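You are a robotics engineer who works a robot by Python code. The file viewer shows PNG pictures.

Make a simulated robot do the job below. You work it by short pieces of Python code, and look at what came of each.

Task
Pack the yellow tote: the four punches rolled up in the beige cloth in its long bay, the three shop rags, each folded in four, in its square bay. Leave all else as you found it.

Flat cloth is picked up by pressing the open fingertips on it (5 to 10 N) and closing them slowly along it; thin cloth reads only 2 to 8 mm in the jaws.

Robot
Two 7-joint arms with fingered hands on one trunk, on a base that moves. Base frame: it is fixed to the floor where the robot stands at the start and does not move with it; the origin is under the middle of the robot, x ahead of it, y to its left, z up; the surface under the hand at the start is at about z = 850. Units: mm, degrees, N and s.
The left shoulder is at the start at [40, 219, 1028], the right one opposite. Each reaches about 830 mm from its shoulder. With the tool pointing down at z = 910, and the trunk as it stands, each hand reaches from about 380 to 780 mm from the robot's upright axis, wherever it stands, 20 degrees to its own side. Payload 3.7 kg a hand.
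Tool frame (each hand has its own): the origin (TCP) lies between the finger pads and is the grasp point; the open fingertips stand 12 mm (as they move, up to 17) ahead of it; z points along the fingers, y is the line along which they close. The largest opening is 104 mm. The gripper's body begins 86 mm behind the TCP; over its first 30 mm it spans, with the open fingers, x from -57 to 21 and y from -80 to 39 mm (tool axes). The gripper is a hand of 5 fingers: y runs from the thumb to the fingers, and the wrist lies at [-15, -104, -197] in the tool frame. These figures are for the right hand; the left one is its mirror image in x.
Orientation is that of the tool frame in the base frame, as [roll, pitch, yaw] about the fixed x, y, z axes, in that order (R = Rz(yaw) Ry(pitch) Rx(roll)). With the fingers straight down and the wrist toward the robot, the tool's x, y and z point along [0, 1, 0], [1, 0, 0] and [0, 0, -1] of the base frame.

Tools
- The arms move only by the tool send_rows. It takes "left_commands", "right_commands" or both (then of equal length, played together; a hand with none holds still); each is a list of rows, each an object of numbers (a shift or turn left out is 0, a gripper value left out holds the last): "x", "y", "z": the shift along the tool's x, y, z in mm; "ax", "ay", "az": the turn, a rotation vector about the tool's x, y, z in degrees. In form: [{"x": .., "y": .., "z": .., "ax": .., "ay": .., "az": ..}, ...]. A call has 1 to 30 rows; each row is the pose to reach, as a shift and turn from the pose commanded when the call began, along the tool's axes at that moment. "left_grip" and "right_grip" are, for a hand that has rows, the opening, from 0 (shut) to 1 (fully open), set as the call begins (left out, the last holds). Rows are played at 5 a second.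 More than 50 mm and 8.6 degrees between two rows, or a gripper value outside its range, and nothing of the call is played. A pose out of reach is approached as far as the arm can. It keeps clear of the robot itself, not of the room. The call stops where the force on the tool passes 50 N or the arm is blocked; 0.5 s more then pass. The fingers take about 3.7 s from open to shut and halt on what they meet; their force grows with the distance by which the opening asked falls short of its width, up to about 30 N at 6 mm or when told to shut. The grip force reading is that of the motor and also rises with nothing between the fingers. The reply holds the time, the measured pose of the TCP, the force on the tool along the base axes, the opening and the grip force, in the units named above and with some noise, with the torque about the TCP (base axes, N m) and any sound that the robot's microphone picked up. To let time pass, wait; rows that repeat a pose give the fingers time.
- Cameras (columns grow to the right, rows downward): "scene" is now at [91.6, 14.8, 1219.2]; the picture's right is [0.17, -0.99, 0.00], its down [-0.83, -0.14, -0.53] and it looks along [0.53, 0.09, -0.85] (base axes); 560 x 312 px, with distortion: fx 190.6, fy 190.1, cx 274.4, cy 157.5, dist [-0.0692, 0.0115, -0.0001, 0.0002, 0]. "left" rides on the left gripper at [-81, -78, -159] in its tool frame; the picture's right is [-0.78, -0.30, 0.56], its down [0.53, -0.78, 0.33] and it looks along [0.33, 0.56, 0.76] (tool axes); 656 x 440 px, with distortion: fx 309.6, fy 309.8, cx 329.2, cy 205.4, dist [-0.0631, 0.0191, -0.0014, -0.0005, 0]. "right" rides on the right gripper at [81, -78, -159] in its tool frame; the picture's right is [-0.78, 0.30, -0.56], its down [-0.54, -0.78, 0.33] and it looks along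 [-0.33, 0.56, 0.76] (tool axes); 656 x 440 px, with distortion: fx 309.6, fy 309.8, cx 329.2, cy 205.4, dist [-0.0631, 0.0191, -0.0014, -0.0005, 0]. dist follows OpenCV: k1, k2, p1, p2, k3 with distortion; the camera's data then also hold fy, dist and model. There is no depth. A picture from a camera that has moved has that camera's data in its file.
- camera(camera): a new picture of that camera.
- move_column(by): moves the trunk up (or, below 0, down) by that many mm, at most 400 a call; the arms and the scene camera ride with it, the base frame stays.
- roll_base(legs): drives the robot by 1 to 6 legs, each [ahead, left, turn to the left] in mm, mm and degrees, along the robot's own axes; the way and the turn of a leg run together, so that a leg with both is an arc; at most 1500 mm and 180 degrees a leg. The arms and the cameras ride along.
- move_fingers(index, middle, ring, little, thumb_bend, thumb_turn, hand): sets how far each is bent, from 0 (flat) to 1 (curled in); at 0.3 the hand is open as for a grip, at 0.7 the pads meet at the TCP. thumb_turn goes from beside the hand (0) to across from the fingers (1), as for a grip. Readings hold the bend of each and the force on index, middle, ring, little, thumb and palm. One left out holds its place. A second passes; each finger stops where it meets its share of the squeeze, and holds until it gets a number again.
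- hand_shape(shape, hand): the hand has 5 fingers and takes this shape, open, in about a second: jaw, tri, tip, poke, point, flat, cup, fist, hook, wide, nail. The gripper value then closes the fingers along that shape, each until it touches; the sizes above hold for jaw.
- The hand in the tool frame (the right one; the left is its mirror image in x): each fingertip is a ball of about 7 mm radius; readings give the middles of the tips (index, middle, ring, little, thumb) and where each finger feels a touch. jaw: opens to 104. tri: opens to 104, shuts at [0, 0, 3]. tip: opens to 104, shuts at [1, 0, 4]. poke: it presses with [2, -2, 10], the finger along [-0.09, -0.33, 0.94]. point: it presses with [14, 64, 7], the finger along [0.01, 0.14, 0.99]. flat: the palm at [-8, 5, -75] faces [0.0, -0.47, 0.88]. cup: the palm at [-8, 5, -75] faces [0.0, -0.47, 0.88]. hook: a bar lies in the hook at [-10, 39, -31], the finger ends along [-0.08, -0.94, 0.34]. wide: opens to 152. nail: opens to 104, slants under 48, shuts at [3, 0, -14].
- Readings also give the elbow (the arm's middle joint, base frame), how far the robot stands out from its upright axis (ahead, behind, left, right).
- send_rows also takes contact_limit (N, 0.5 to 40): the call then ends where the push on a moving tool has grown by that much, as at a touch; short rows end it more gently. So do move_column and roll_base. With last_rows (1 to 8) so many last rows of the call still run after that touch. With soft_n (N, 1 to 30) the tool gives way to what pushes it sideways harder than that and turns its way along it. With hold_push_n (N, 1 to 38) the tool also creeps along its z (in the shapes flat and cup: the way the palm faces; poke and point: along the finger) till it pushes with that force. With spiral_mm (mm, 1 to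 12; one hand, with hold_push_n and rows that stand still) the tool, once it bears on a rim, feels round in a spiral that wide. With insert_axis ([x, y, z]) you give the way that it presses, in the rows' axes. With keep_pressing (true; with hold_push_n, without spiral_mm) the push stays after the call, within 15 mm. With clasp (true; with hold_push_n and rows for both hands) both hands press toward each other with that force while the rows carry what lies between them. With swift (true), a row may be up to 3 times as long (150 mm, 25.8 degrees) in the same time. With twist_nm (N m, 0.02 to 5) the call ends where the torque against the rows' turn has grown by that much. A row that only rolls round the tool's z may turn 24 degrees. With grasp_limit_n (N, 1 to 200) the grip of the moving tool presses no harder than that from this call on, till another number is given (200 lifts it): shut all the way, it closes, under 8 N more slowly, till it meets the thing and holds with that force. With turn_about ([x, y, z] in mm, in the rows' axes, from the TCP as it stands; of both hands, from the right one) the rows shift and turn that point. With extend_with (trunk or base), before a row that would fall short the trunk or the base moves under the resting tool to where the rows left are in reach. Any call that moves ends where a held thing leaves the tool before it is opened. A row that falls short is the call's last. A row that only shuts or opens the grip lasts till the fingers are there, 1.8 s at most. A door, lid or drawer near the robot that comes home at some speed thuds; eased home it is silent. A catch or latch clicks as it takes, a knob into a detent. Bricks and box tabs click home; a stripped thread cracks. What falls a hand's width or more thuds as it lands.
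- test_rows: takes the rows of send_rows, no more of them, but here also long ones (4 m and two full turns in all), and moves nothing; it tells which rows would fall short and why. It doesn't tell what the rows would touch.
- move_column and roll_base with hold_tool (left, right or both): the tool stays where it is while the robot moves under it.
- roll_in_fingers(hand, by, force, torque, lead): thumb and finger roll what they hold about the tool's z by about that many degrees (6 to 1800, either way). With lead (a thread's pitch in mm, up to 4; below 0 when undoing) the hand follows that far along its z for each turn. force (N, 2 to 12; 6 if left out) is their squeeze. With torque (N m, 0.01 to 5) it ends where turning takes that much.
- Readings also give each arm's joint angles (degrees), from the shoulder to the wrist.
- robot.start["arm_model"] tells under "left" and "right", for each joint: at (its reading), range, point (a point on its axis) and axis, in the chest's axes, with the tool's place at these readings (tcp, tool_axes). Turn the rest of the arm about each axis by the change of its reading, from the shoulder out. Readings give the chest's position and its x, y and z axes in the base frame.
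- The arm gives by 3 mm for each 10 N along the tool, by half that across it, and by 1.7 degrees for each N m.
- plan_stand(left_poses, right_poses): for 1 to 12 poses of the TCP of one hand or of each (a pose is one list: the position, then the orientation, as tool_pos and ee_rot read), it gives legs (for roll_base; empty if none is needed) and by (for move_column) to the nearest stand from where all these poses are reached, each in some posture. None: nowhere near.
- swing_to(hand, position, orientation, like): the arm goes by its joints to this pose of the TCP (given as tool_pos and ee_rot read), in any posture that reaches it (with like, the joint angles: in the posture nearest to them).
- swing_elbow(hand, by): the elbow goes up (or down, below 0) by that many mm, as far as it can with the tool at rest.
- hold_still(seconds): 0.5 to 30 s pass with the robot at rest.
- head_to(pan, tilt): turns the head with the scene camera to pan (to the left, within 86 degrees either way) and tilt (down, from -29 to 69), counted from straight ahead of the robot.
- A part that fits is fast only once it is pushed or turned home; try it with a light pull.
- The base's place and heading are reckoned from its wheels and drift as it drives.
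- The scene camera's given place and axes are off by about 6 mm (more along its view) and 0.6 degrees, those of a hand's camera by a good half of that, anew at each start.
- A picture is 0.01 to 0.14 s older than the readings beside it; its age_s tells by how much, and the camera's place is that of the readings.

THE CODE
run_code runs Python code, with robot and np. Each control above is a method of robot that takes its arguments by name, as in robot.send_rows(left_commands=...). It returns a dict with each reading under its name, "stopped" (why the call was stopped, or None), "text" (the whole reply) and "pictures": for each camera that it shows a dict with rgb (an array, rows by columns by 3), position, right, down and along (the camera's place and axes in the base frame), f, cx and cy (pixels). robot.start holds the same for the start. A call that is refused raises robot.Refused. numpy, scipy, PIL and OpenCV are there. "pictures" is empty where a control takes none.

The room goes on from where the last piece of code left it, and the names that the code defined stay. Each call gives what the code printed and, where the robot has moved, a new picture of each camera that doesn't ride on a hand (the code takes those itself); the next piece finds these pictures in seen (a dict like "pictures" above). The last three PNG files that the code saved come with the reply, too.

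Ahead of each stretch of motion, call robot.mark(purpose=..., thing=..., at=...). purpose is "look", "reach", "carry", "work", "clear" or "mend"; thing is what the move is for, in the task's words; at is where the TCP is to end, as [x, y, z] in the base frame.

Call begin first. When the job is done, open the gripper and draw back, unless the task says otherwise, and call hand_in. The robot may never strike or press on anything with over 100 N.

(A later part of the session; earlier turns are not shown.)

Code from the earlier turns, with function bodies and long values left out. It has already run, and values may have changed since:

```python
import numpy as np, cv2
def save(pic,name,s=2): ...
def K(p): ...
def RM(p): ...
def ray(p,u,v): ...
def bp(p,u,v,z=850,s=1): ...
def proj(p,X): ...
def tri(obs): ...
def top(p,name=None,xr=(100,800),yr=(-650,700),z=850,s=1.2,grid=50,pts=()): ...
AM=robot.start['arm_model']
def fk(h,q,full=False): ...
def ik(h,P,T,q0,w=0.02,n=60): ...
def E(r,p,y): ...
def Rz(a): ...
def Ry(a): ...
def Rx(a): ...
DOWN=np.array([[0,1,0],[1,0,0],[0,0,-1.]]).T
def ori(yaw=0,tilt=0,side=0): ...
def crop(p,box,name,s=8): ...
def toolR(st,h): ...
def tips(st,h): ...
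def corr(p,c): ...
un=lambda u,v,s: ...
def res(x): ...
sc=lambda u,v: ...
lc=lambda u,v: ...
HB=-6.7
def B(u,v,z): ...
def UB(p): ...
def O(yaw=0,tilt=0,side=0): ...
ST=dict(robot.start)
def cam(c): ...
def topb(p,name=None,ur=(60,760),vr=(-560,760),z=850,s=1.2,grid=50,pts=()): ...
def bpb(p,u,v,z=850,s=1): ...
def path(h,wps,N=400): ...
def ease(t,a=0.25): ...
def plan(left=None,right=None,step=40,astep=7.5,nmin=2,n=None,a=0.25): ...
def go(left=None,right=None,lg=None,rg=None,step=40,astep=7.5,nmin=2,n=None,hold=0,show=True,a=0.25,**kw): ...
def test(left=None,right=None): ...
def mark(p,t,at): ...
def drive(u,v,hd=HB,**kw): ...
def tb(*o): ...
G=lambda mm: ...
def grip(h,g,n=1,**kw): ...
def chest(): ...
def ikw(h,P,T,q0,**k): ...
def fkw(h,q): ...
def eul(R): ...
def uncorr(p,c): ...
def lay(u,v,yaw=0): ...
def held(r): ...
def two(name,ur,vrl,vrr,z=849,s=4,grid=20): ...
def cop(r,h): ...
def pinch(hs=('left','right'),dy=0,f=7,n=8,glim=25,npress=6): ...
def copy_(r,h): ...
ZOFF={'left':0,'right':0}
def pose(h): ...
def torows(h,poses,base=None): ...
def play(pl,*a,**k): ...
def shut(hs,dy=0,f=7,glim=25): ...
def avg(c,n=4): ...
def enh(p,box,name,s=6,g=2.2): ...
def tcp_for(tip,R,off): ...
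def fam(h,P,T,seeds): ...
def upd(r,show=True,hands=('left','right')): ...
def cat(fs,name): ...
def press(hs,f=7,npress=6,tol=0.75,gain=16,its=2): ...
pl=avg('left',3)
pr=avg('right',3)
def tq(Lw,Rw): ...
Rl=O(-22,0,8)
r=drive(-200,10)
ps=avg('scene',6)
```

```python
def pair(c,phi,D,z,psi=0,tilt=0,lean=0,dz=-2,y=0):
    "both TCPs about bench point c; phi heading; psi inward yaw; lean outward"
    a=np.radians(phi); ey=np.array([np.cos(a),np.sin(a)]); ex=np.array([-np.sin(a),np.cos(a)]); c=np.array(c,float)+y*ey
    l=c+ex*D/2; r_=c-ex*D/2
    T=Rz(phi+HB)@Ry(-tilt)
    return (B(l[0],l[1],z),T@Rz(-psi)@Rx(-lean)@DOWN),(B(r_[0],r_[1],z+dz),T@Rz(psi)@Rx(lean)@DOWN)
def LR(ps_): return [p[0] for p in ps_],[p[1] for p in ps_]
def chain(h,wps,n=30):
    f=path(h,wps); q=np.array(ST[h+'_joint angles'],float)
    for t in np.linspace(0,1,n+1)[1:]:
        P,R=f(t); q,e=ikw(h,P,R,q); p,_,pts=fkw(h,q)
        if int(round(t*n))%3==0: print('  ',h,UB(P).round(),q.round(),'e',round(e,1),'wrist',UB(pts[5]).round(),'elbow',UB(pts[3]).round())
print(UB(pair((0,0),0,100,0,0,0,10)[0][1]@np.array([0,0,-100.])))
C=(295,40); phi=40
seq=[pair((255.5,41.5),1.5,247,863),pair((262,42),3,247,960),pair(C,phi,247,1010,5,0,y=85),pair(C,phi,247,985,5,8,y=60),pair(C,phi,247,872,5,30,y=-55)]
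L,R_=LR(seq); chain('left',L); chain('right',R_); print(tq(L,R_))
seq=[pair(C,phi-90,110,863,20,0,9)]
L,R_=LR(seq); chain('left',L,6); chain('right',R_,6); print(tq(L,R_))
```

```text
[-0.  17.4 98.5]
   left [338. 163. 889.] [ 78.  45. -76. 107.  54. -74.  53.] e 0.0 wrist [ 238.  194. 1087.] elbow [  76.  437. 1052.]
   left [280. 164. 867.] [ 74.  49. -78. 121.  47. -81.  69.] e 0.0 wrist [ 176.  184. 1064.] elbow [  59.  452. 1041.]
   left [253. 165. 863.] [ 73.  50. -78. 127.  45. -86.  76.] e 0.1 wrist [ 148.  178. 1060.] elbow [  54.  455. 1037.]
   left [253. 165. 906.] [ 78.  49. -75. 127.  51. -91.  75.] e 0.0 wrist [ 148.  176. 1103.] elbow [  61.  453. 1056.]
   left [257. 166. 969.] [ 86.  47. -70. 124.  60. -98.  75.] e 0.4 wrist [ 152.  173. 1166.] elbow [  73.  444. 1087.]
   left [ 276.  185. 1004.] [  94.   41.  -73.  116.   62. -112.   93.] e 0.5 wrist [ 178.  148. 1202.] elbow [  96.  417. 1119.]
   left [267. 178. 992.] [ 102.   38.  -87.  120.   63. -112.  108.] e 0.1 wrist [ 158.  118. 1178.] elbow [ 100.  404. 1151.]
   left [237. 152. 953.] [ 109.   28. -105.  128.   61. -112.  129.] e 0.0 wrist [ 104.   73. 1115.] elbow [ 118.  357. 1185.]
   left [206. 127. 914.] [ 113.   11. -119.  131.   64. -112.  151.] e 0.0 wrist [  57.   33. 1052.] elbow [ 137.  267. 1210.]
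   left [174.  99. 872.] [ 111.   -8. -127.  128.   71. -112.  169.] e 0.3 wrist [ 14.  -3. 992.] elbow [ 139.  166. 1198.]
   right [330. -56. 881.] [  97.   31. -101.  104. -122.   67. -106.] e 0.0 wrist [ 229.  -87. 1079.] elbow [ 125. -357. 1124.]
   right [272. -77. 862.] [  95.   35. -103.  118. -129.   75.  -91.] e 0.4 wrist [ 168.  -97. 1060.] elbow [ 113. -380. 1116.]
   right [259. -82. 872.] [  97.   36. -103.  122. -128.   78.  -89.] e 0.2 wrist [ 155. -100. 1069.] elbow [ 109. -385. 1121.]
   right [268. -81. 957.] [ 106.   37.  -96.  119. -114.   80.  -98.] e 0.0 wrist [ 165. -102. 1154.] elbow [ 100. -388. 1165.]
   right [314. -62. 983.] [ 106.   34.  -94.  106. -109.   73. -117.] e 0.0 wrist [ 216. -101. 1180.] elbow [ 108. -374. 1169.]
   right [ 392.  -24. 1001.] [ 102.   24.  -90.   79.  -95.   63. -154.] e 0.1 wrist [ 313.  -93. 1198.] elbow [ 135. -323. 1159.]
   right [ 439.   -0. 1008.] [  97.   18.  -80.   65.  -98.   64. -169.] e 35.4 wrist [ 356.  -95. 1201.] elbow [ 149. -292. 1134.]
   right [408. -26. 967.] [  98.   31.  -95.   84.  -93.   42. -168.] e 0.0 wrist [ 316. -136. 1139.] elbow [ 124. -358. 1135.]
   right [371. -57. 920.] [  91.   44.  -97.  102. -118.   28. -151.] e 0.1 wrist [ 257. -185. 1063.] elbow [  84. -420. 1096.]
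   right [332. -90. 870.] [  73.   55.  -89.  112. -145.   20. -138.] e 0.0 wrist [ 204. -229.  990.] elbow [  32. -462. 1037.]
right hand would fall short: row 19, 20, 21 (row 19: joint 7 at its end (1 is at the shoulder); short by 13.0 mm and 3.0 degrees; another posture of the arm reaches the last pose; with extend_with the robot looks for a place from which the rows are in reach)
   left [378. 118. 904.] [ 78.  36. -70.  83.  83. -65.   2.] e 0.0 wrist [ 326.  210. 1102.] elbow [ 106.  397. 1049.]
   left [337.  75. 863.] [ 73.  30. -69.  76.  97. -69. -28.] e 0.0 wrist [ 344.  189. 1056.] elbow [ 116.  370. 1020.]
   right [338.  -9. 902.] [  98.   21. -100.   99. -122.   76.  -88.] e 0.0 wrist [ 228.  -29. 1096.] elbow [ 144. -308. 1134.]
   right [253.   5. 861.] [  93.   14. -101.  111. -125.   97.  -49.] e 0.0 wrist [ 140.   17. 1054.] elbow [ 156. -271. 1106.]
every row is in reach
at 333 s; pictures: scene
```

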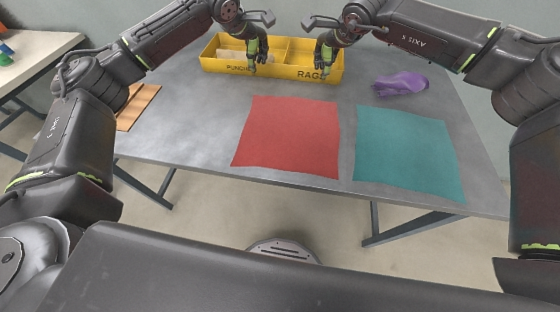

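```python
def marg(h,wps,q=None,n=14):
    q=np.array(ST[h+'_joint angles'] if q is None else q,float); lo,hi=np.array(AM[h]['range']).T; worst=999; we=0; wq=None
    for P,R in wps:
        q,e=ikw(h,P,R,q,n=120); m=np.minimum(q-lo,hi-q)
        if m.min()<worst: worst=m.min(); wq=int(m.argmin())+1
        we=max(we,e)
    return round(worst),wq,round(we),q.round()
for C in ((280,40),(260,40),(280,0)):
  for phi in (0,10,20,30):
    s1=[pair((255.5,41.5),1.5,247,863),pair(C,phi*.6,247,1000,0,0,y=40),pair(C,phi,247,1005,0,0,y=85),pair(C,phi,247,940,0,15,y=15),pair(C,phi,247,872,0,28,y=-55)]
    s2=[pair(C,phi-45,150,900,20),pair(C,phi-90,110,863,20,0,9),pair(C,phi-90,110,1010,20,0,9)]
    L,R_=LR(s1); L2,R2=LR(s2)
    print(C,phi,'s1',marg('left',L)[:3],marg('right',R_)[:3],'s2',marg('left',L2),marg('right',R2))
```

```text
(280, 40) 0 s1 (3, 4, 16) (3, 5, 0) s2 (11, 6, 0, array([  94.,    7.,  -68.,   39.,  114., -104.,  -66.])) (3, 6, 0, array([118.,  -5., -99.,  89., -83., 112., -21.]))
(280, 40) 10 s1 (3, 4, 18) (3, 3, 20) s2 (18, 6, 0, array([ 92.,  14., -67.,  50., 113., -97., -54.])) (3, 6, 0, array([115.,   0., -96.,  96., -90., 112., -27.]))
(280, 40) 20 s1 (3, 4, 5) (3, 5, 19) s2 (24, 6, 0, array([ 90.,  20., -67.,  60., 112., -91., -43.])) (3, 6, 0, array([112.,   5., -92., 102., -97., 112., -36.]))
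(280, 40) 30 s1 (3, 6, 0) (3, 5, 0) s2 (30, 6, 0, array([ 90.,  26., -68.,  70., 110., -85., -31.])) (3, 6, 0, array([ 107.,   10.,  -87.,  107., -104.,  112.,  -46.]))
(260, 40) 0 s1 (3, 4, 33) (3, 4, 8) s2 (13, 6, 0, array([  92.,   12.,  -68.,   50.,  115., -102.,  -60.])) (3, 6, 0, array([119.,  -5., -99.,  92., -80., 112., -17.]))
(260, 40) 10 s1 (3, 3, 30) (3, 3, 19) s2 (20, 6, 0, array([ 91.,  18., -67.,  59., 114., -95., -50.])) (3, 6, 0, array([117.,  -0., -95.,  99., -87., 112., -23.]))
(260, 40) 20 s1 (3, 6, 15) (3, 5, 15) s2 (26, 6, 0, array([ 90.,  24., -67.,  68., 113., -89., -39.])) (3, 6, 0, array([113.,   5., -92., 106., -94., 112., -32.]))
(260, 40) 30 s1 (3, 6, 10) (3, 5, 0) s2 (29, 4, 0, array([ 89.,  29., -68.,  76., 110., -83., -28.])) (3, 6, 0, array([ 109.,   10.,  -87.,  111., -101.,  112.,  -42.]))
(280, 0) 0 s1 (3, 4, 5) (3, 3, 11) s2 (12, 6, 0, array([  95.,    1.,  -68.,   32.,  113., -103.,  -67.])) (3, 6, 0, array([118.,   2., -99.,  97., -84., 112., -20.]))
(280, 0) 10 s1 (3, 4, 1) (3, 5, 41) s2 (19, 6, 0, array([ 92.,   8., -67.,  46., 112., -96., -53.])) (3, 6, 0, array([116.,   7., -96., 103., -90., 112., -27.]))
(280, 0) 20 s1 (3, 6, 0) (3, 5, 0) s2 (26, 6, 0, array([ 91.,  15., -67.,  58., 110., -89., -41.])) (3, 6, 0, array([112.,  12., -92., 109., -97., 112., -36.]))
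(280, 0) 30 s1 (3, 6, 0) (3, 5, 0) s2 (32, 6, 0, array([ 90.,  21., -68.,  68., 108., -83., -29.])) (3, 6, 0, array([ 107.,   17.,  -86.,  113., -105.,  112.,  -47.]))
at 333 s; pictures: none, as the robot has not moved
```

```python
for C in ((300,30),(310,45)):
  for phi in (15,22,30):
    s1=[pair((255.5,41.5),1.5,247,863),pair((275,42),phi*.3,247,970),pair(C,phi,247,1005,0,0,y=75),pair(C,phi,247,940,0,12,y=10),pair(C,phi,247,872,0,24,y=-55)]
    print(C,phi,'s1',tq(*LR(s1))[:200])
    s2=[pair(C,phi-50,170,910,20),pair(C,phi-90,110,863,20,0,9),pair(C,phi-85,110,930,20,0,9),pair(C,phi-60,110,1010,20,0,9)]
    print(C,phi,'s2',tq(*LR(s2))[:200])
```

```text
(300, 30) 15 s1 right hand would fall short: row 17, 18 (row 17: joint 5 at its end (1 is at the shoulder); short by 4.0 mm and 0.0 degrees; another posture of the arm reaches the last pose; with extend_with the robo
(300, 30) 15 s2 every row is in reach
(300, 30) 22 s1 every row is in reach
(300, 30) 22 s2 every row is in reach
(300, 30) 30 s1 every row is in reach
(300, 30) 30 s2 every row is in reach
(310, 45) 15 s1 right hand would fall short: row 19 (row 19: joint 5 at its end (1 is at the shoulder); short by 6.0 mm and 1.0 degrees; another posture of the arm reaches the last pose; with extend_with the robot lo
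(310, 45) 15 s2 every row is in reach
(310, 45) 22 s1 every row is in reach
(310, 45) 22 s2 every row is in reach
(310, 45) 30 s1 every row is in reach
(310, 45) 30 s2 every row is in reach
at 333 s; pictures: scene
```

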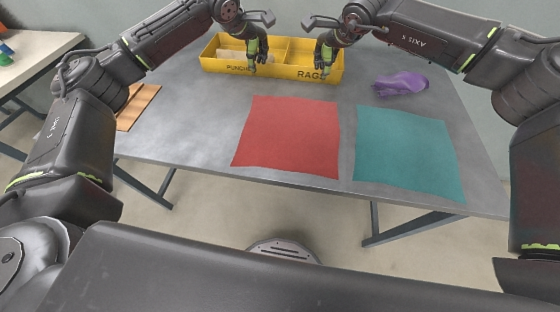

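```python
mark('reach','red rag',B(251,165,886))
L,R_=LR([pair((320,55),1,225,925,6),pair((255.5,41.5),1.5,247,886)])
r=go(L,R_,lg=G(36),rg=G(36),step=32)
def two2(name,url,vrl,urr,vrr,z=850,s=4,grid=20,n=1):
    pl=avg('left',n); pr=avg('right',n)
    topb(pl,'_l.png',ur=url,vr=vrl,z=z,s=s,grid=grid,pts=[UB(t) for t in tips(ST,'left')[[0,1,2,4]]])
    topb(pr,'_r.png',ur=urr,vr=vrr,z=z,s=s,grid=grid,pts=[UB(t) for t in tips(ST,'right')[[0,1,2,4]]])
    cat(['_l.png','_r.png'],name); return pl,pr
pl,pr=two2('t.png',(90,430),(30,230),(90,430),(-140,60),s=3)
```

```text
t 335.0 stopped: None
  left uvz [252.3 164.6 885.7] rot [179.9, 0.0, 84.8] F [-0.3, -0.3, -0.3] open 35.8 gf 0.0 ff [0.0, 0.1, 0.0, 0.0, 0.1, 0.1]
  right uvz [258.1 -81.6 884. ] rot [179.9, 0.0, 84.9] F [-0.2, -0.4, 0.2] open 36.4 gf 0.1 ff [0.0, 0.0, 0.0, 0.0, 0.0, 0.0]
at 335 s; pictures: scene, t.png
```

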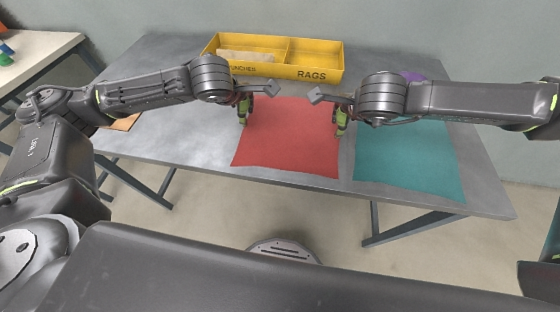

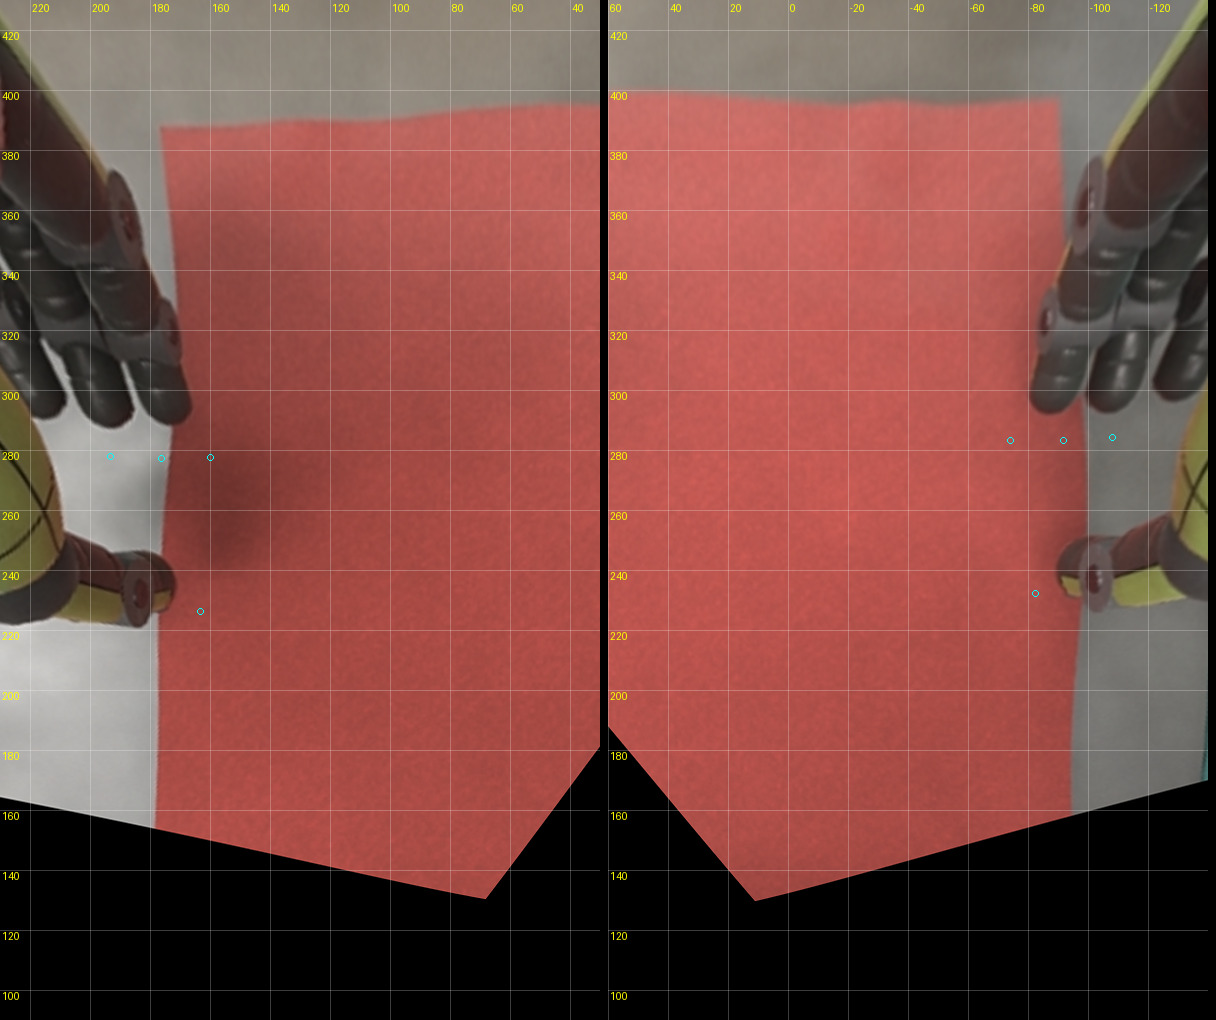

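```python
mark('reach','red rag',B(248,158,860))
r=go([(B(248.5,158.5,874),O(1.5,0)),(B(248,158,863.5),O(1.5,0))],[(B(257,-82,872),O(1.5,0)),(B(257,-82,861.5),O(1.5,0))],step=10)
r=press(('left','right'))
r=shut(('left','right'),dy=0)
pl=avg('left',2); pr=avg('right',2); ps=avg('scene',3)
enh(pl,(270,160,470,360),'a.png',4,1.5); enh(pr,(190,170,390,370),'b.png',4,1.5); cat(['a.png','b.png'],'t.png')
enh(ps,(215,80,365,190),'c.png',8,1.5)
```

```text
t 336.2 stopped: None
  left uvz [248.3 157.8 863.4] rot [180.0, 0.1, 84.8] F [-0.3, -0.3, -0.1] open 35.8 gf 0.1 ff [0.0, 0.1, 0.0, 0.0, 0.1, 0.0]
  right uvz [257.8 -82.2 861.4] rot [180.0, 0.0, 85.0] F [-0.3, -0.3, 0.3] open 36.4 gf 0.0 ff [0.1, 0.0, 0.1, 0.0, 0.0, 0.0]
  press {'left': (6.4, -9, [248.3, 157.8, 860.7]), 'right': (7.5, -24, [258.0, -82.0, 860.1])}
  press {'left': (7.4, -7, [248.4, 158.0, 861.2]), 'right': (7.4, -20, [258.1, -82.3, 859.7])}
  press {'left': (8.5, -15, [248.1, 157.9, 860.9]), 'right': (8.5, -1, [258.3, -82.8, 860.0])}
t 343.8 stopped: None
  left uvz [248.6 156.5 861.4] rot [179.6, 0.3, 84.7] F [-0.4, -2.2, 7.0] open 0.0 gf 24.8 ff [0.0, 0.0, 0.1, 0.1, 0.0, 0.0]
  right uvz [258.1 -81.9 859.1] rot [-179.1, -0.1, 85.0] F [-0.9, 1.4, 7.9] open 0.0 gf 24.7 ff [0.1, 0.0, 0.0, 0.0, 0.0, 0.0]
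   left [[-2.1, 8.3, 4.0], [13.1, 4.2, 3.8], [0.7, -4.8, 2.8]]
   right [[7.8, -0.6, 2.5], [-11.1, 2.2, 3.1], [-2.3, 2.3, 1.0]]
at 344 s; pictures: scene, t.png, c.png
```

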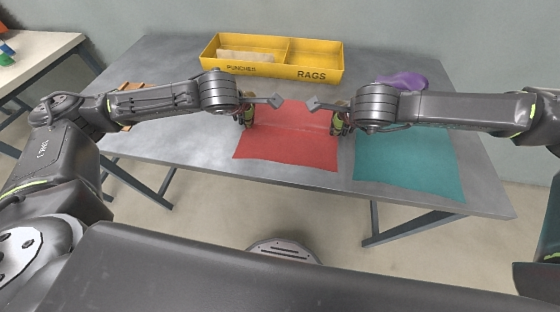

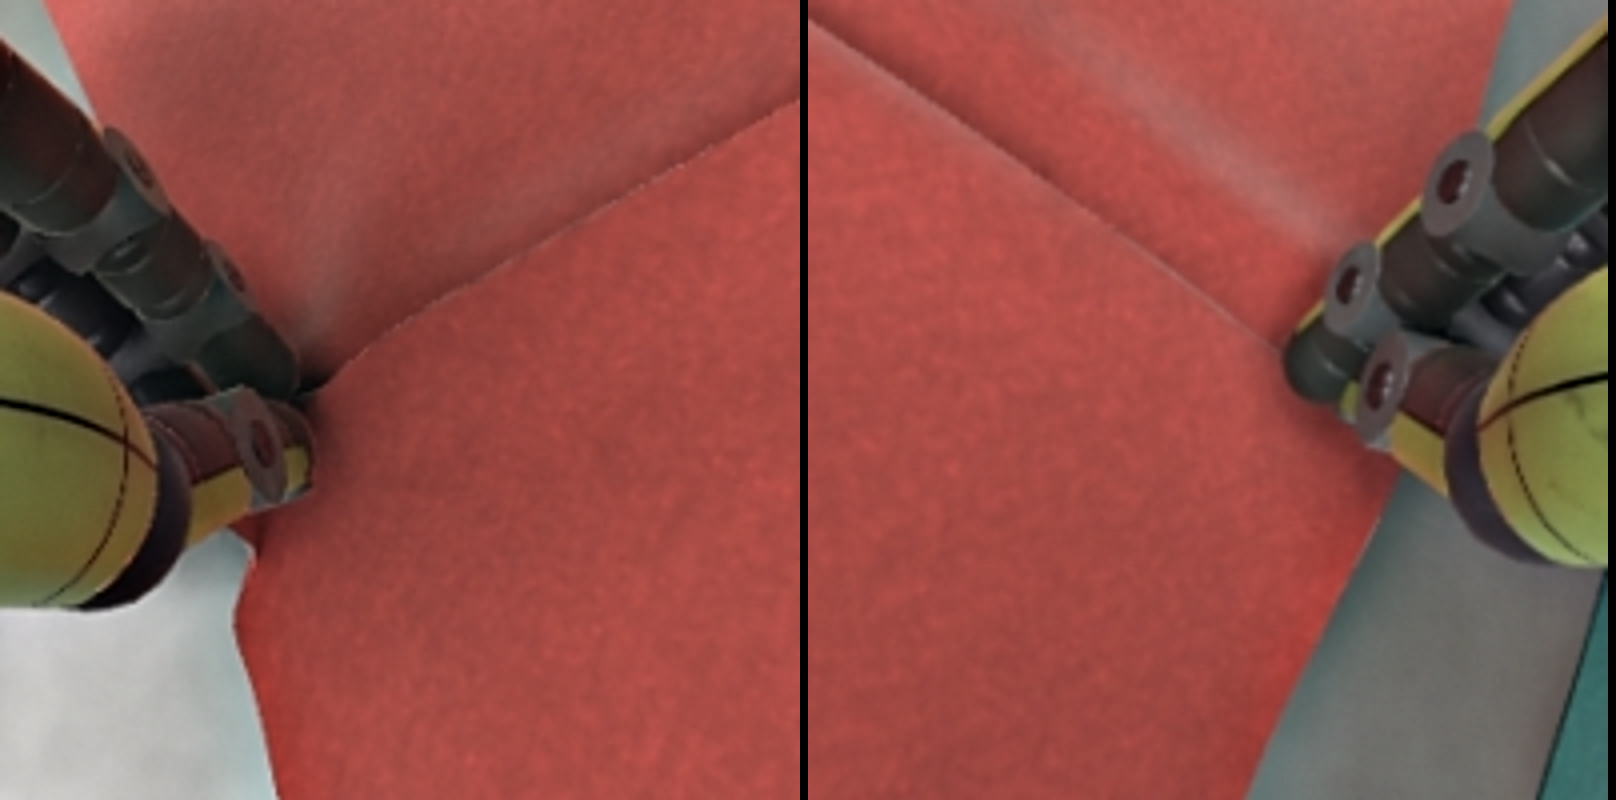

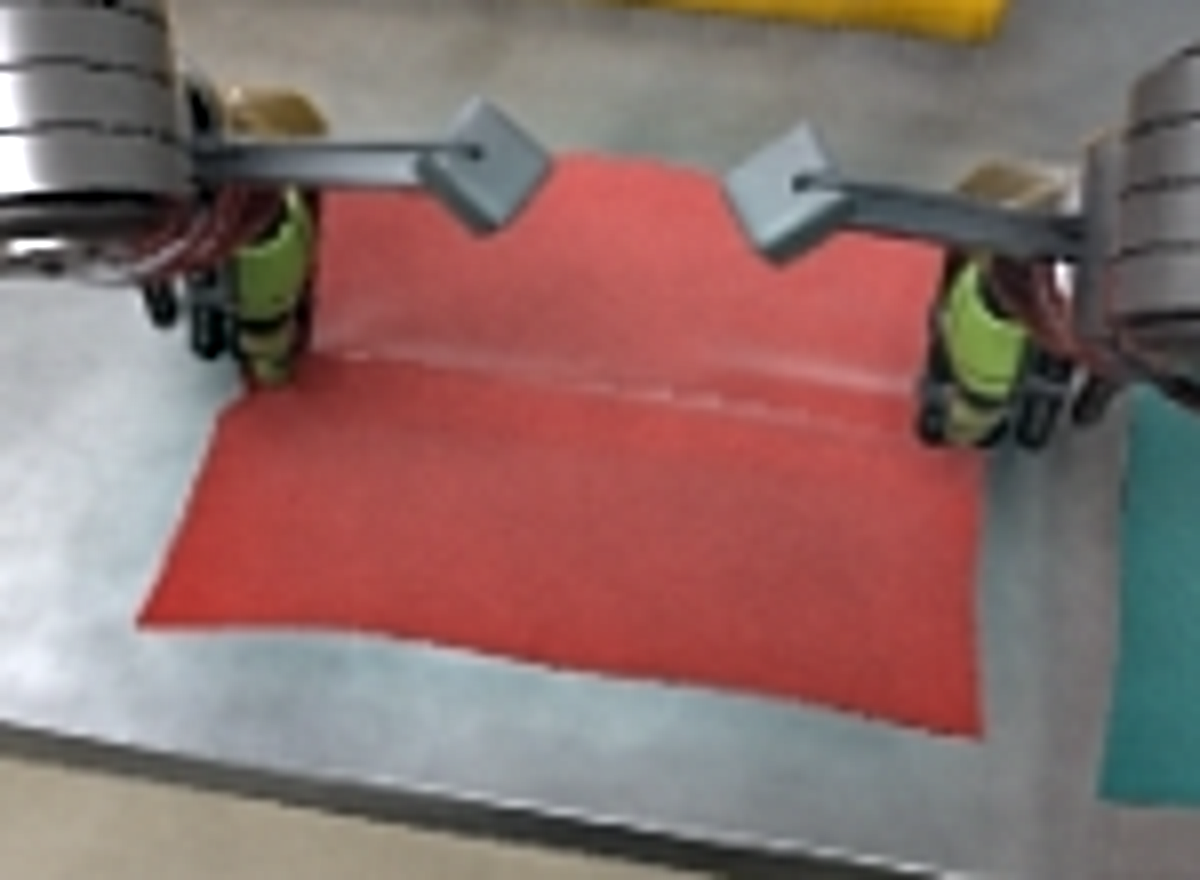

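```python
mark('work','red rag',B(248,156,886))
r=go([(B(248.5,155.5,886),O(1.5,0))],[(B(258,-81,884),O(1.5,0))],step=10)
for h in ('left','right'): print(h,[r[h+'_fingertips'][i] for i in (0,1,4)])
pl=avg('left',2); pr=avg('right',2); ps=avg('scene',3)
enh(pl,(270,160,470,360),'a.png',4,1.5); enh(pr,(190,170,390,370),'b.png',4,1.5); cat(['a.png','b.png'],'t.png')
enh(ps,(215,80,365,190),'c.png',8,1.5)
```

```text
t 345.1 stopped: None
  left uvz [247.2 156.8 886.2] rot [-179.4, -0.4, 84.7] F [-0.2, -0.4, -0.6] open 0.0 gf 25.0 ff [0.0, 0.1, 0.1, 0.0, 0.0, 0.1]
  right uvz [257.7 -81.3 884.3] rot [-179.5, 0.0, 84.4] F [-0.3, -0.3, 0.1] open 0.0 gf 3.1 ff [0.0, 0.0, 0.0, 0.0, 0.1, 0.0]
left [[-8.3, 8.7, 5.0], [13.0, -2.3, 1.5], [0.4, 7.2, -1.2]]
right [[7.1, 4.7, 4.1], [-10.7, 3.0, 3.6], [-1.7, 1.2, 1.4]]
at 346 s; pictures: scene, t.png, c.png
```

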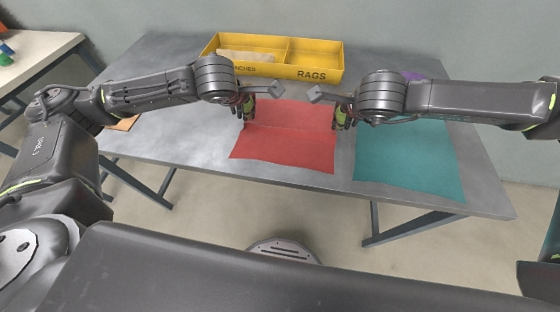

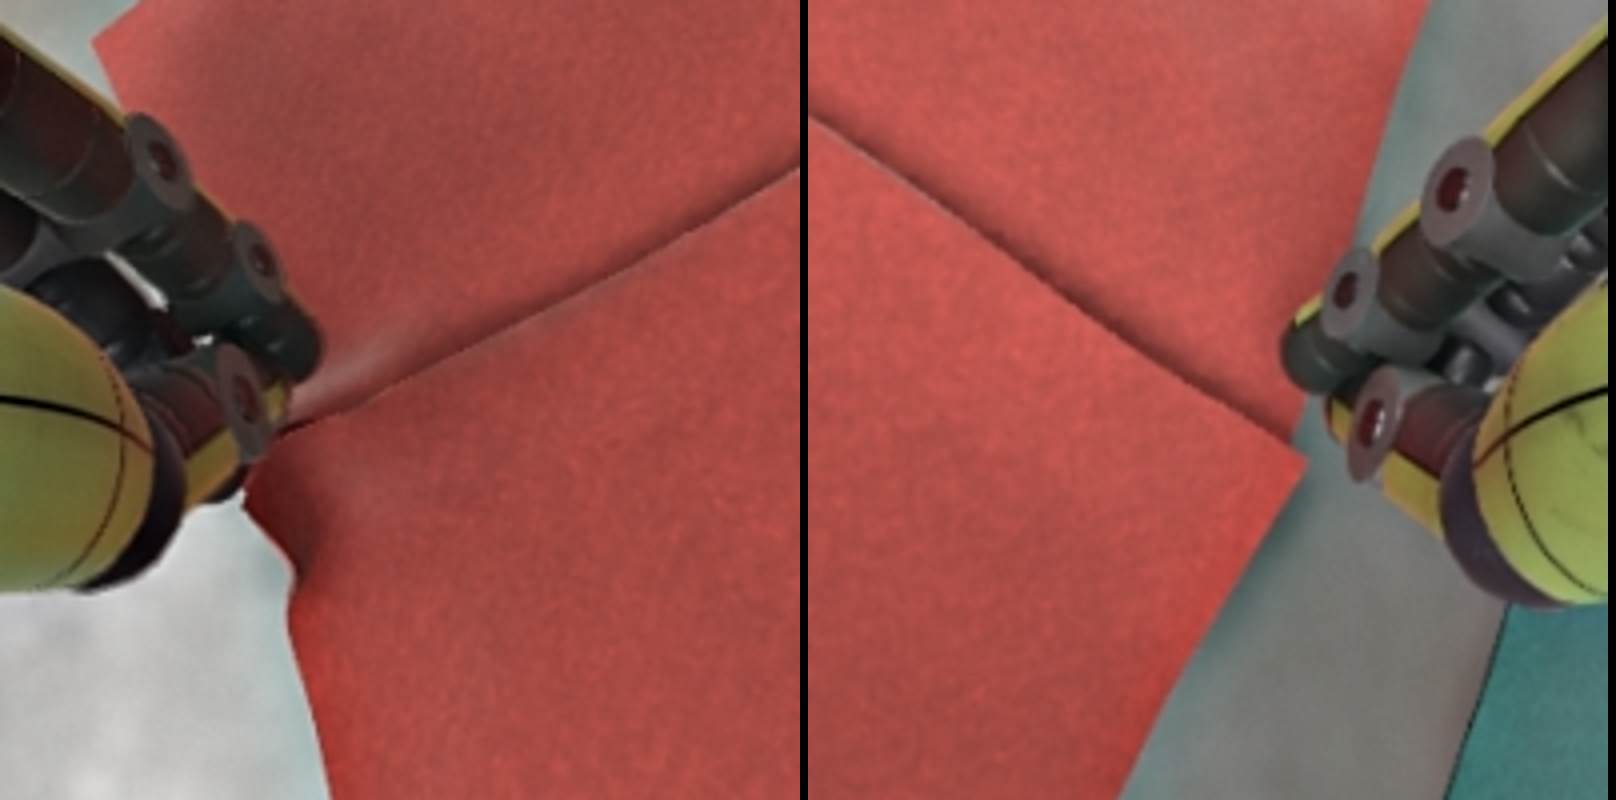

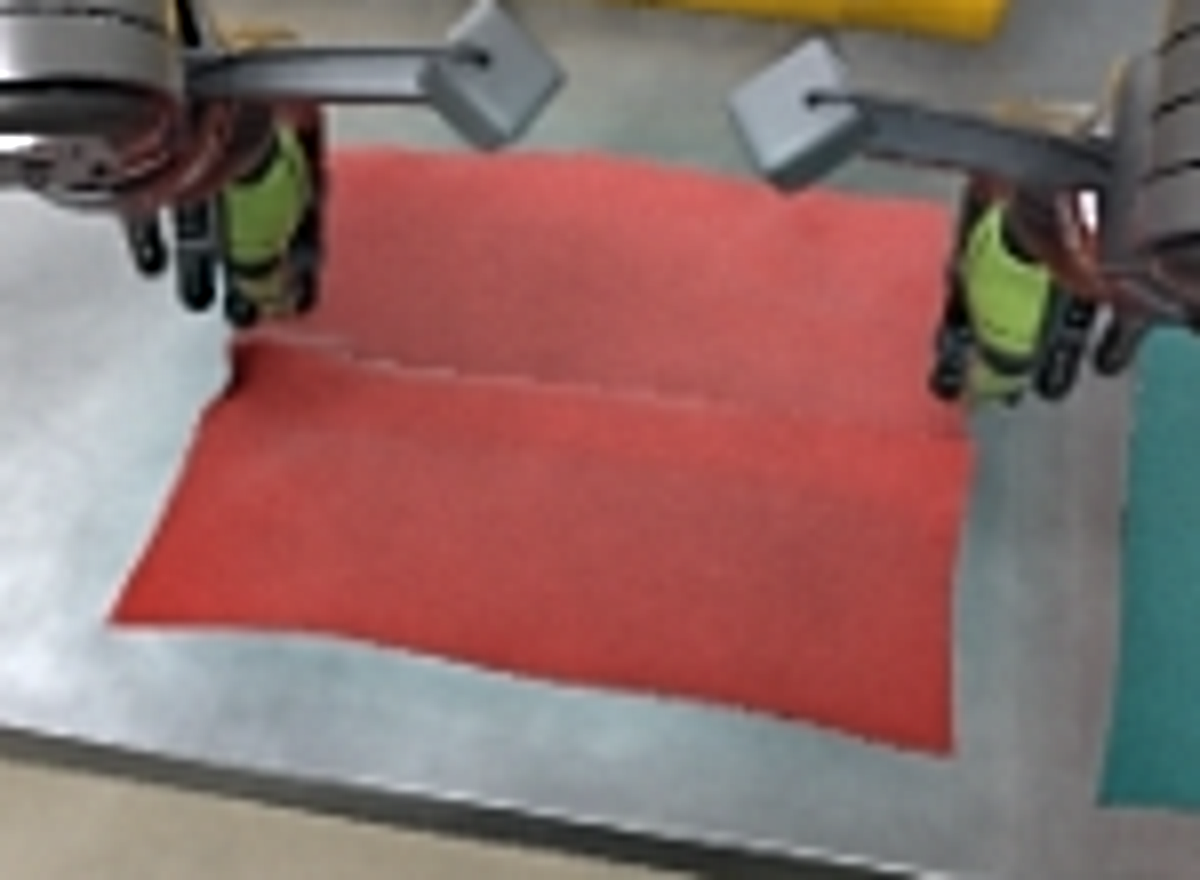

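```python
pl,pr=two2('t.png',(130,410),(60,230),(130,410),(-130,40),s=3.6,n=3)
ps=avg('scene',5); topb(ps,'s.png',ur=(80,430),vr=(-140,230),z=850,s=2.8,grid=20)
```

```text
at 346 s; pictures: t.png, s.png
```

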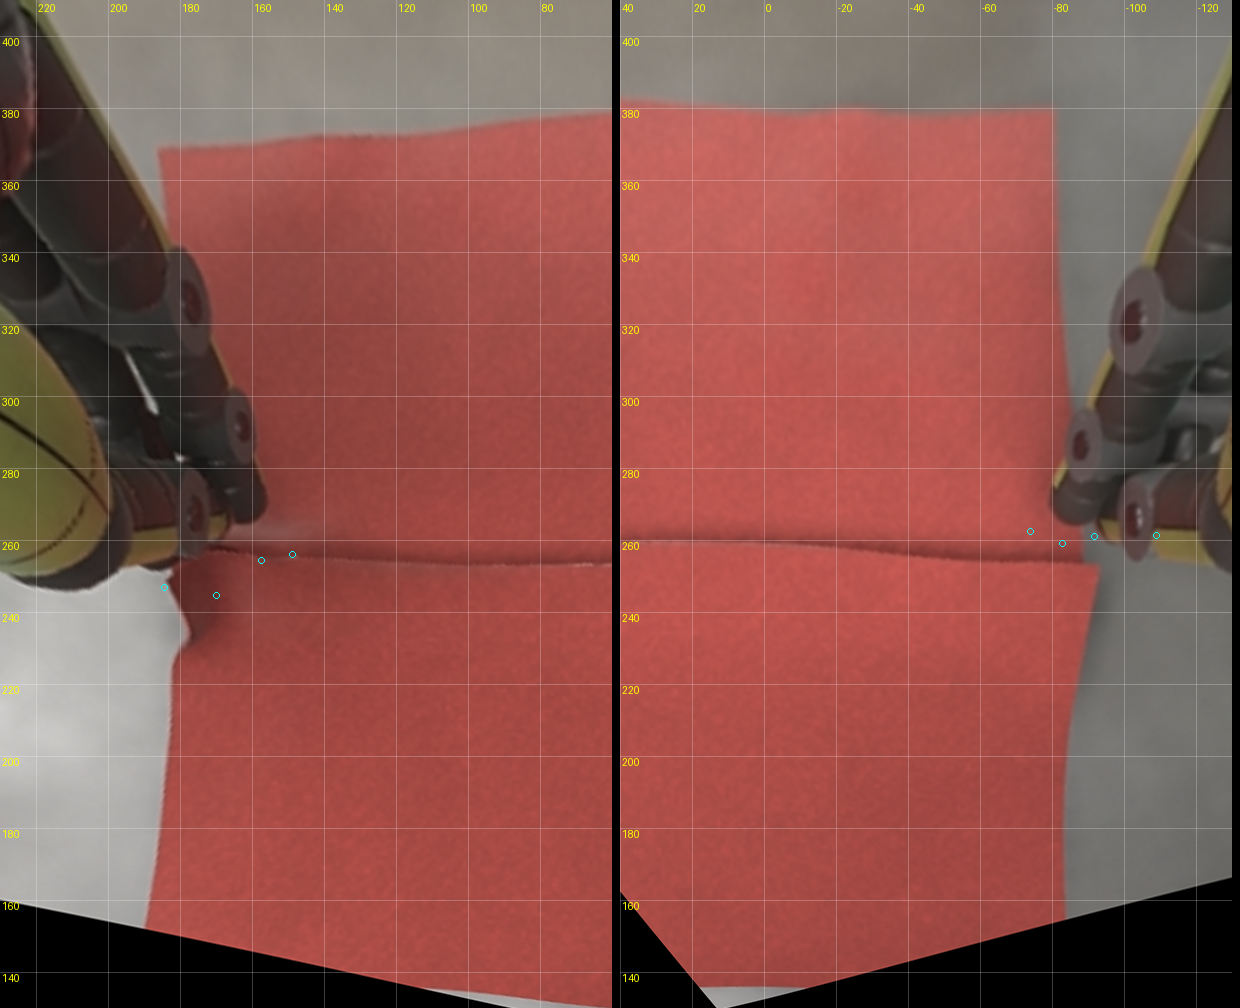

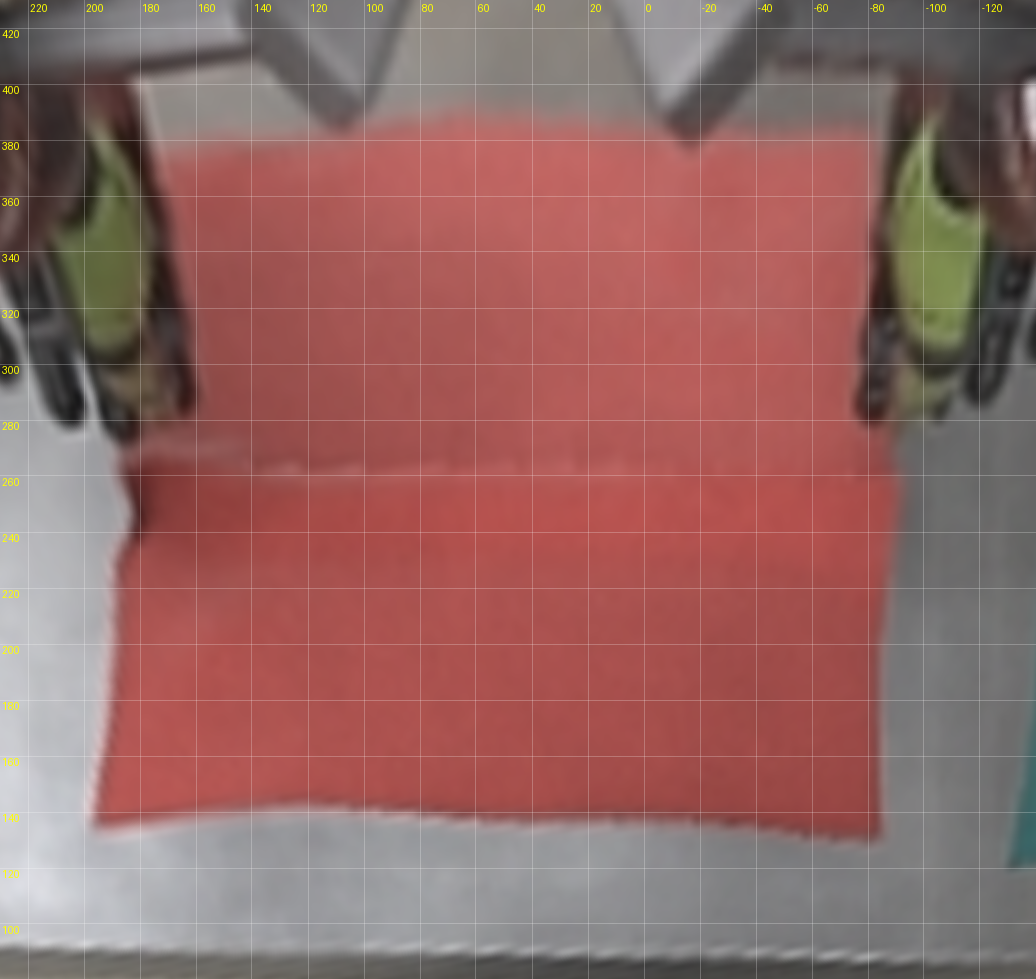

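```python
mark('mend','red rag',B(252,162,860))
r=go([(B(251,160,876),O(1,0)),(B(252,162,866),O(1,0))],[(B(255,-72,880),O(1,0)),(B(254,-68,864),O(1,0))],lg=G(15),rg=G(15),n=6,hold=1)
pl,pr=two2('t.png',(200,320),(110,220),(200,320),(-120,-10),s=6)
```

```text
t 347.3 stopped: None
  left uvz [252.8 161.9 866.2] rot [-179.9, 0.2, 84.7] F [-0.1, -0.3, -0.2] open 16.8 gf 0.0 ff [0.1, 0.0, 0.0, 0.0, 0.0, 0.0]
  right uvz [253.8 -68.  864.3] rot [180.0, -0.1, 84.4] F [-0.2, -0.2, 0.0] open 16.5 gf 0.1 ff [0.1, 0.0, 0.0, 0.0, 0.0, 0.0]
at 347 s; pictures: scene, t.png
```

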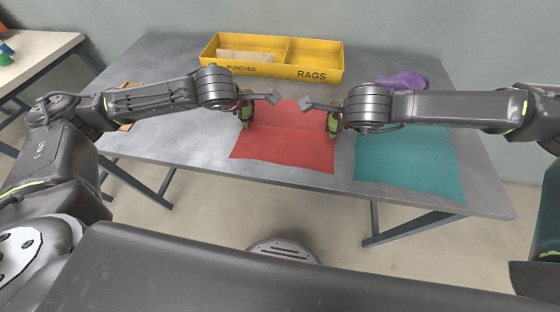

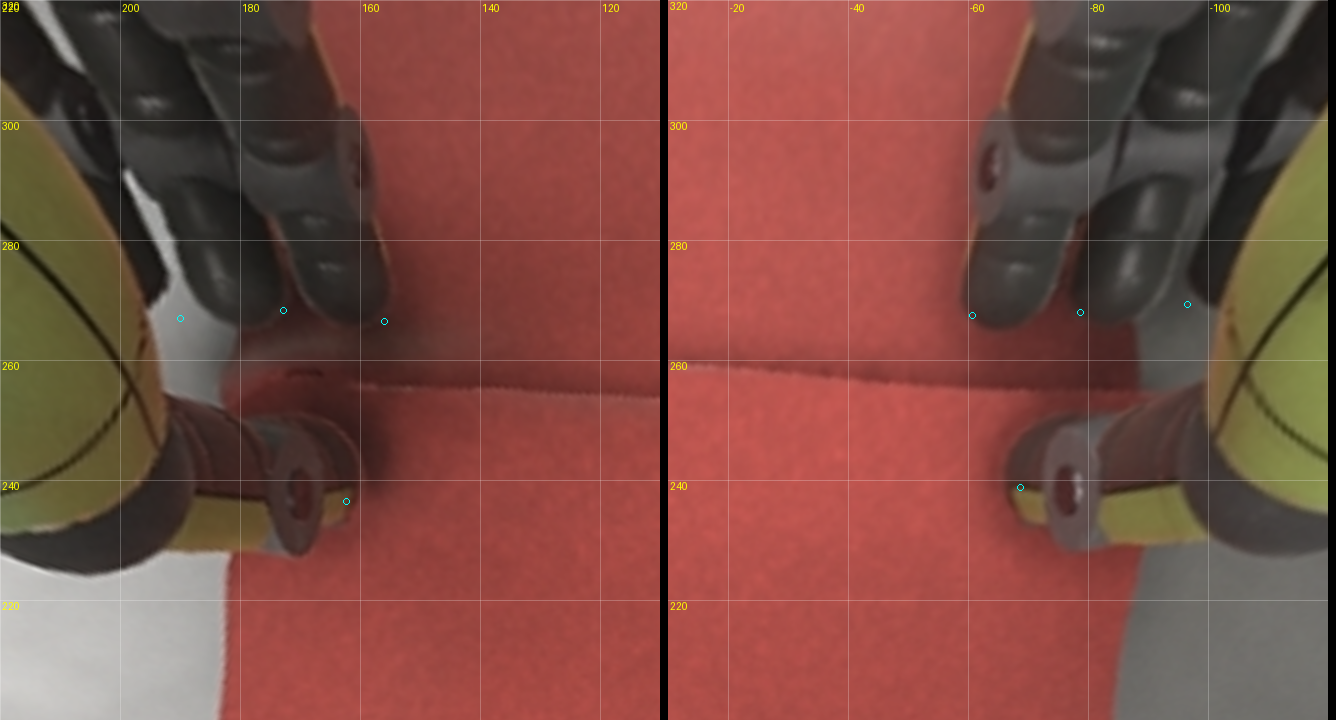

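```python
r=press(('left','right'),f=4,its=0)
rows=[{'x':0}]*9
r=upd(robot.send_rows(left_commands=rows,right_commands=rows,left_grip=G(54),right_grip=G(54),hold_push_n=4))
print({h:copy_(r,h) for h in ('left','right')})
pl,pr=two2('t.png',(130,410),(60,230),(130,410),(-130,40),s=3.6,n=2)
ps=avg('scene',4); topb(ps,'s.png',ur=(80,430),vr=(-140,230),z=850,s=2.8,grid=20)
```

```text
press {'left': (4.0, 12, [253.2, 161.9, 859.5]), 'right': (4.9, -5, [254.0, -67.8, 860.0])}
t 352.8 stopped: None
  left uvz [252.9 162.4 860.4] rot [179.9, 0.3, 84.8] F [-0.1, -0.5, 4.5] open 27.2 gf 0.3 ff [0.1, 0.0, 0.0, 0.1, 0.0, 0.1]
  right uvz [254.5 -68.2 859.5] rot [179.9, -0.1, 84.4] F [0.6, 0.3, 4.5] open 18.2 gf 0.5 ff [0.0, 0.1, 0.1, 0.1, 0.0, 0.1]
{'left': (np.float64(4.6988538970809826), np.float64(2.2450975179270993)), 'right': (np.float64(4.497677101304237), np.float64(-12.529875789105876))}
at 353 s; pictures: scene, t.png, s.png
```

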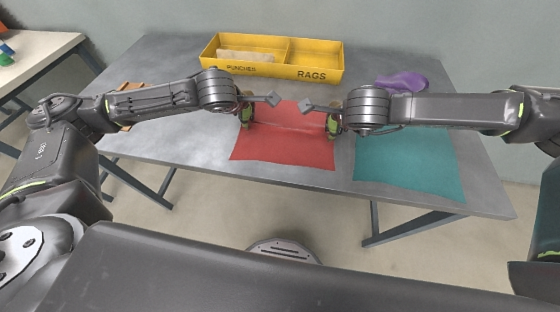

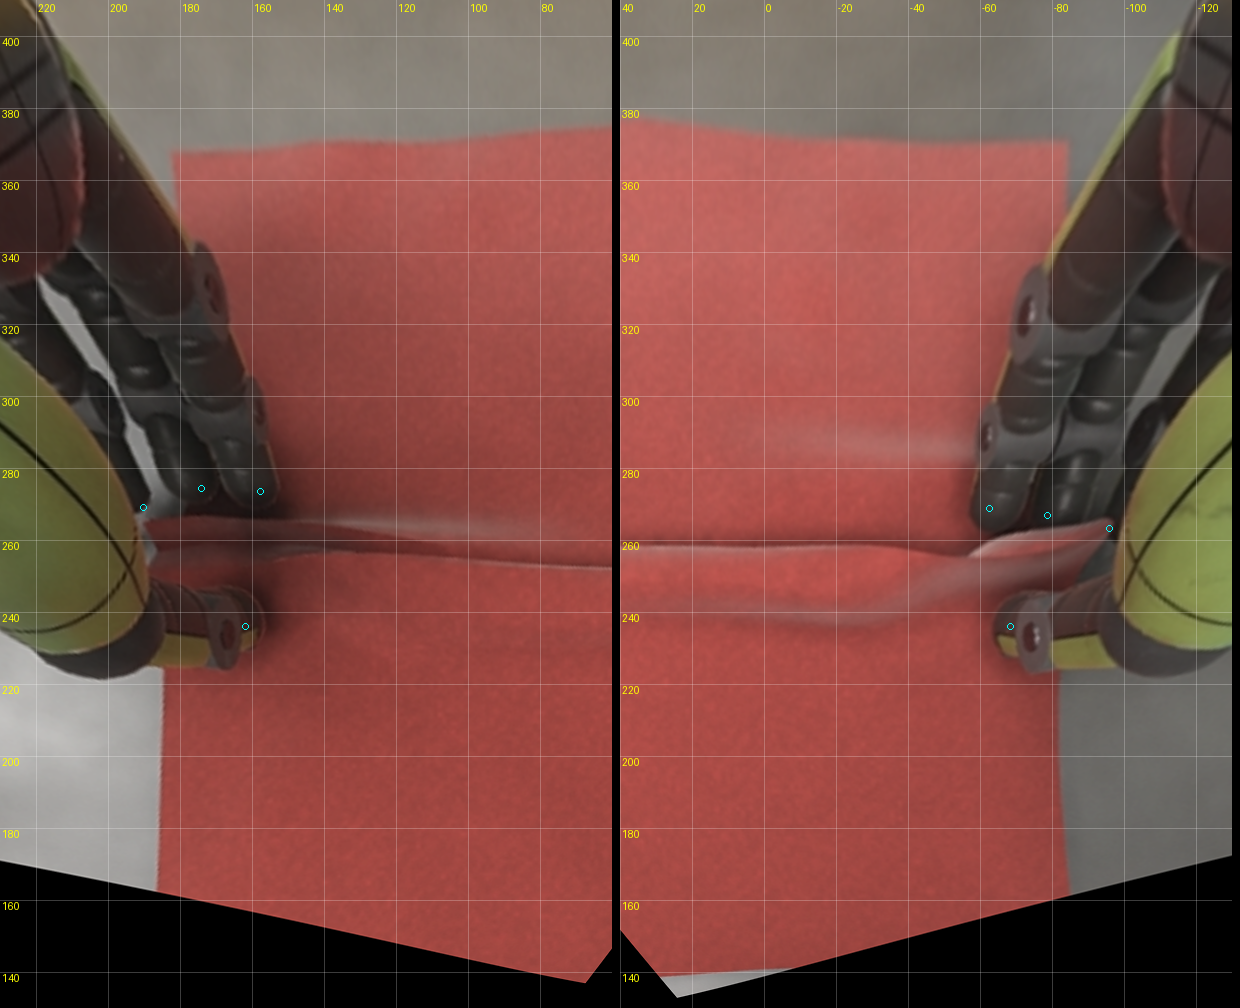

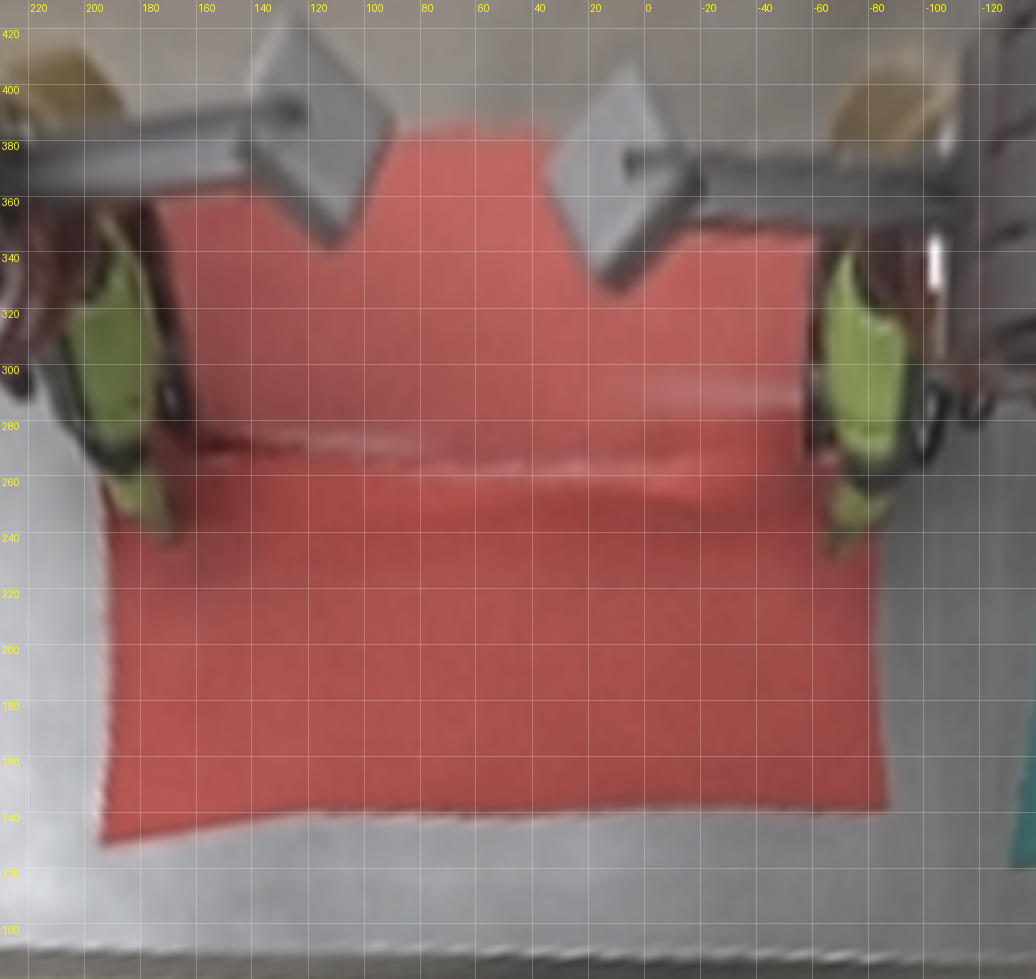

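```python
mark('reach','red rag',B(252,160,860))
rl=[{'x':min(2,0.5*(i+1))*1.0} for i in range(10)]
print(UB(pose('left')[1][:,0]*10),UB(pose('right')[1][:,0]*10))
r=upd(robot.send_rows(left_commands=[{'x':-q['x']} for q in rl],right_commands=rl,left_grip=0,right_grip=0,hold_push_n=4,grasp_limit_n=8))
for h in ('left','right'): print(h,[r[h+'_fingertips'][i] for i in (0,1,4)],r[h+'_bend']); ZOFF[h]=3
pl=avg('left',2); pr=avg('right',2)
enh(pl,(270,160,470,360),'a.png',4,1.5); enh(pr,(190,170,390,370),'b.png',4,1.5); cat(['a.png','b.png'],'t.png')
```

```text
[-0.3 10.  -0.1] [-0.2 10.   0. ]
t 356.2 stopped: None
  left uvz [253.2 160.3 859.8] rot [179.9, 0.3, 84.8] F [0.3, -0.2, 4.1] open 13.4 gf 7.8 ff [0.0, 0.0, 0.0, 0.0, 0.0, 0.0]
  right uvz [253.9 -66.4 859.8] rot [179.9, -0.1, 84.3] F [0.0, -0.6, 4.9] open 1.1 gf 8.0 ff [0.0, 0.0, 0.0, 0.1, 0.1, 0.0]
left [[-6.3, 11.1, 3.8], [11.2, 12.5, 3.3], [-1.4, -5.0, 0.2]] [0.69, 0.66, 0.68, 0.68, 0.66, 1.0]
right [[7.3, 5.0, 3.7], [-10.9, 4.5, 3.9], [1.0, -8.9, 1.3]] [0.7, 0.71, 0.72, 0.72, 0.68, 1.0]
at 356 s; pictures: scene, t.png
```

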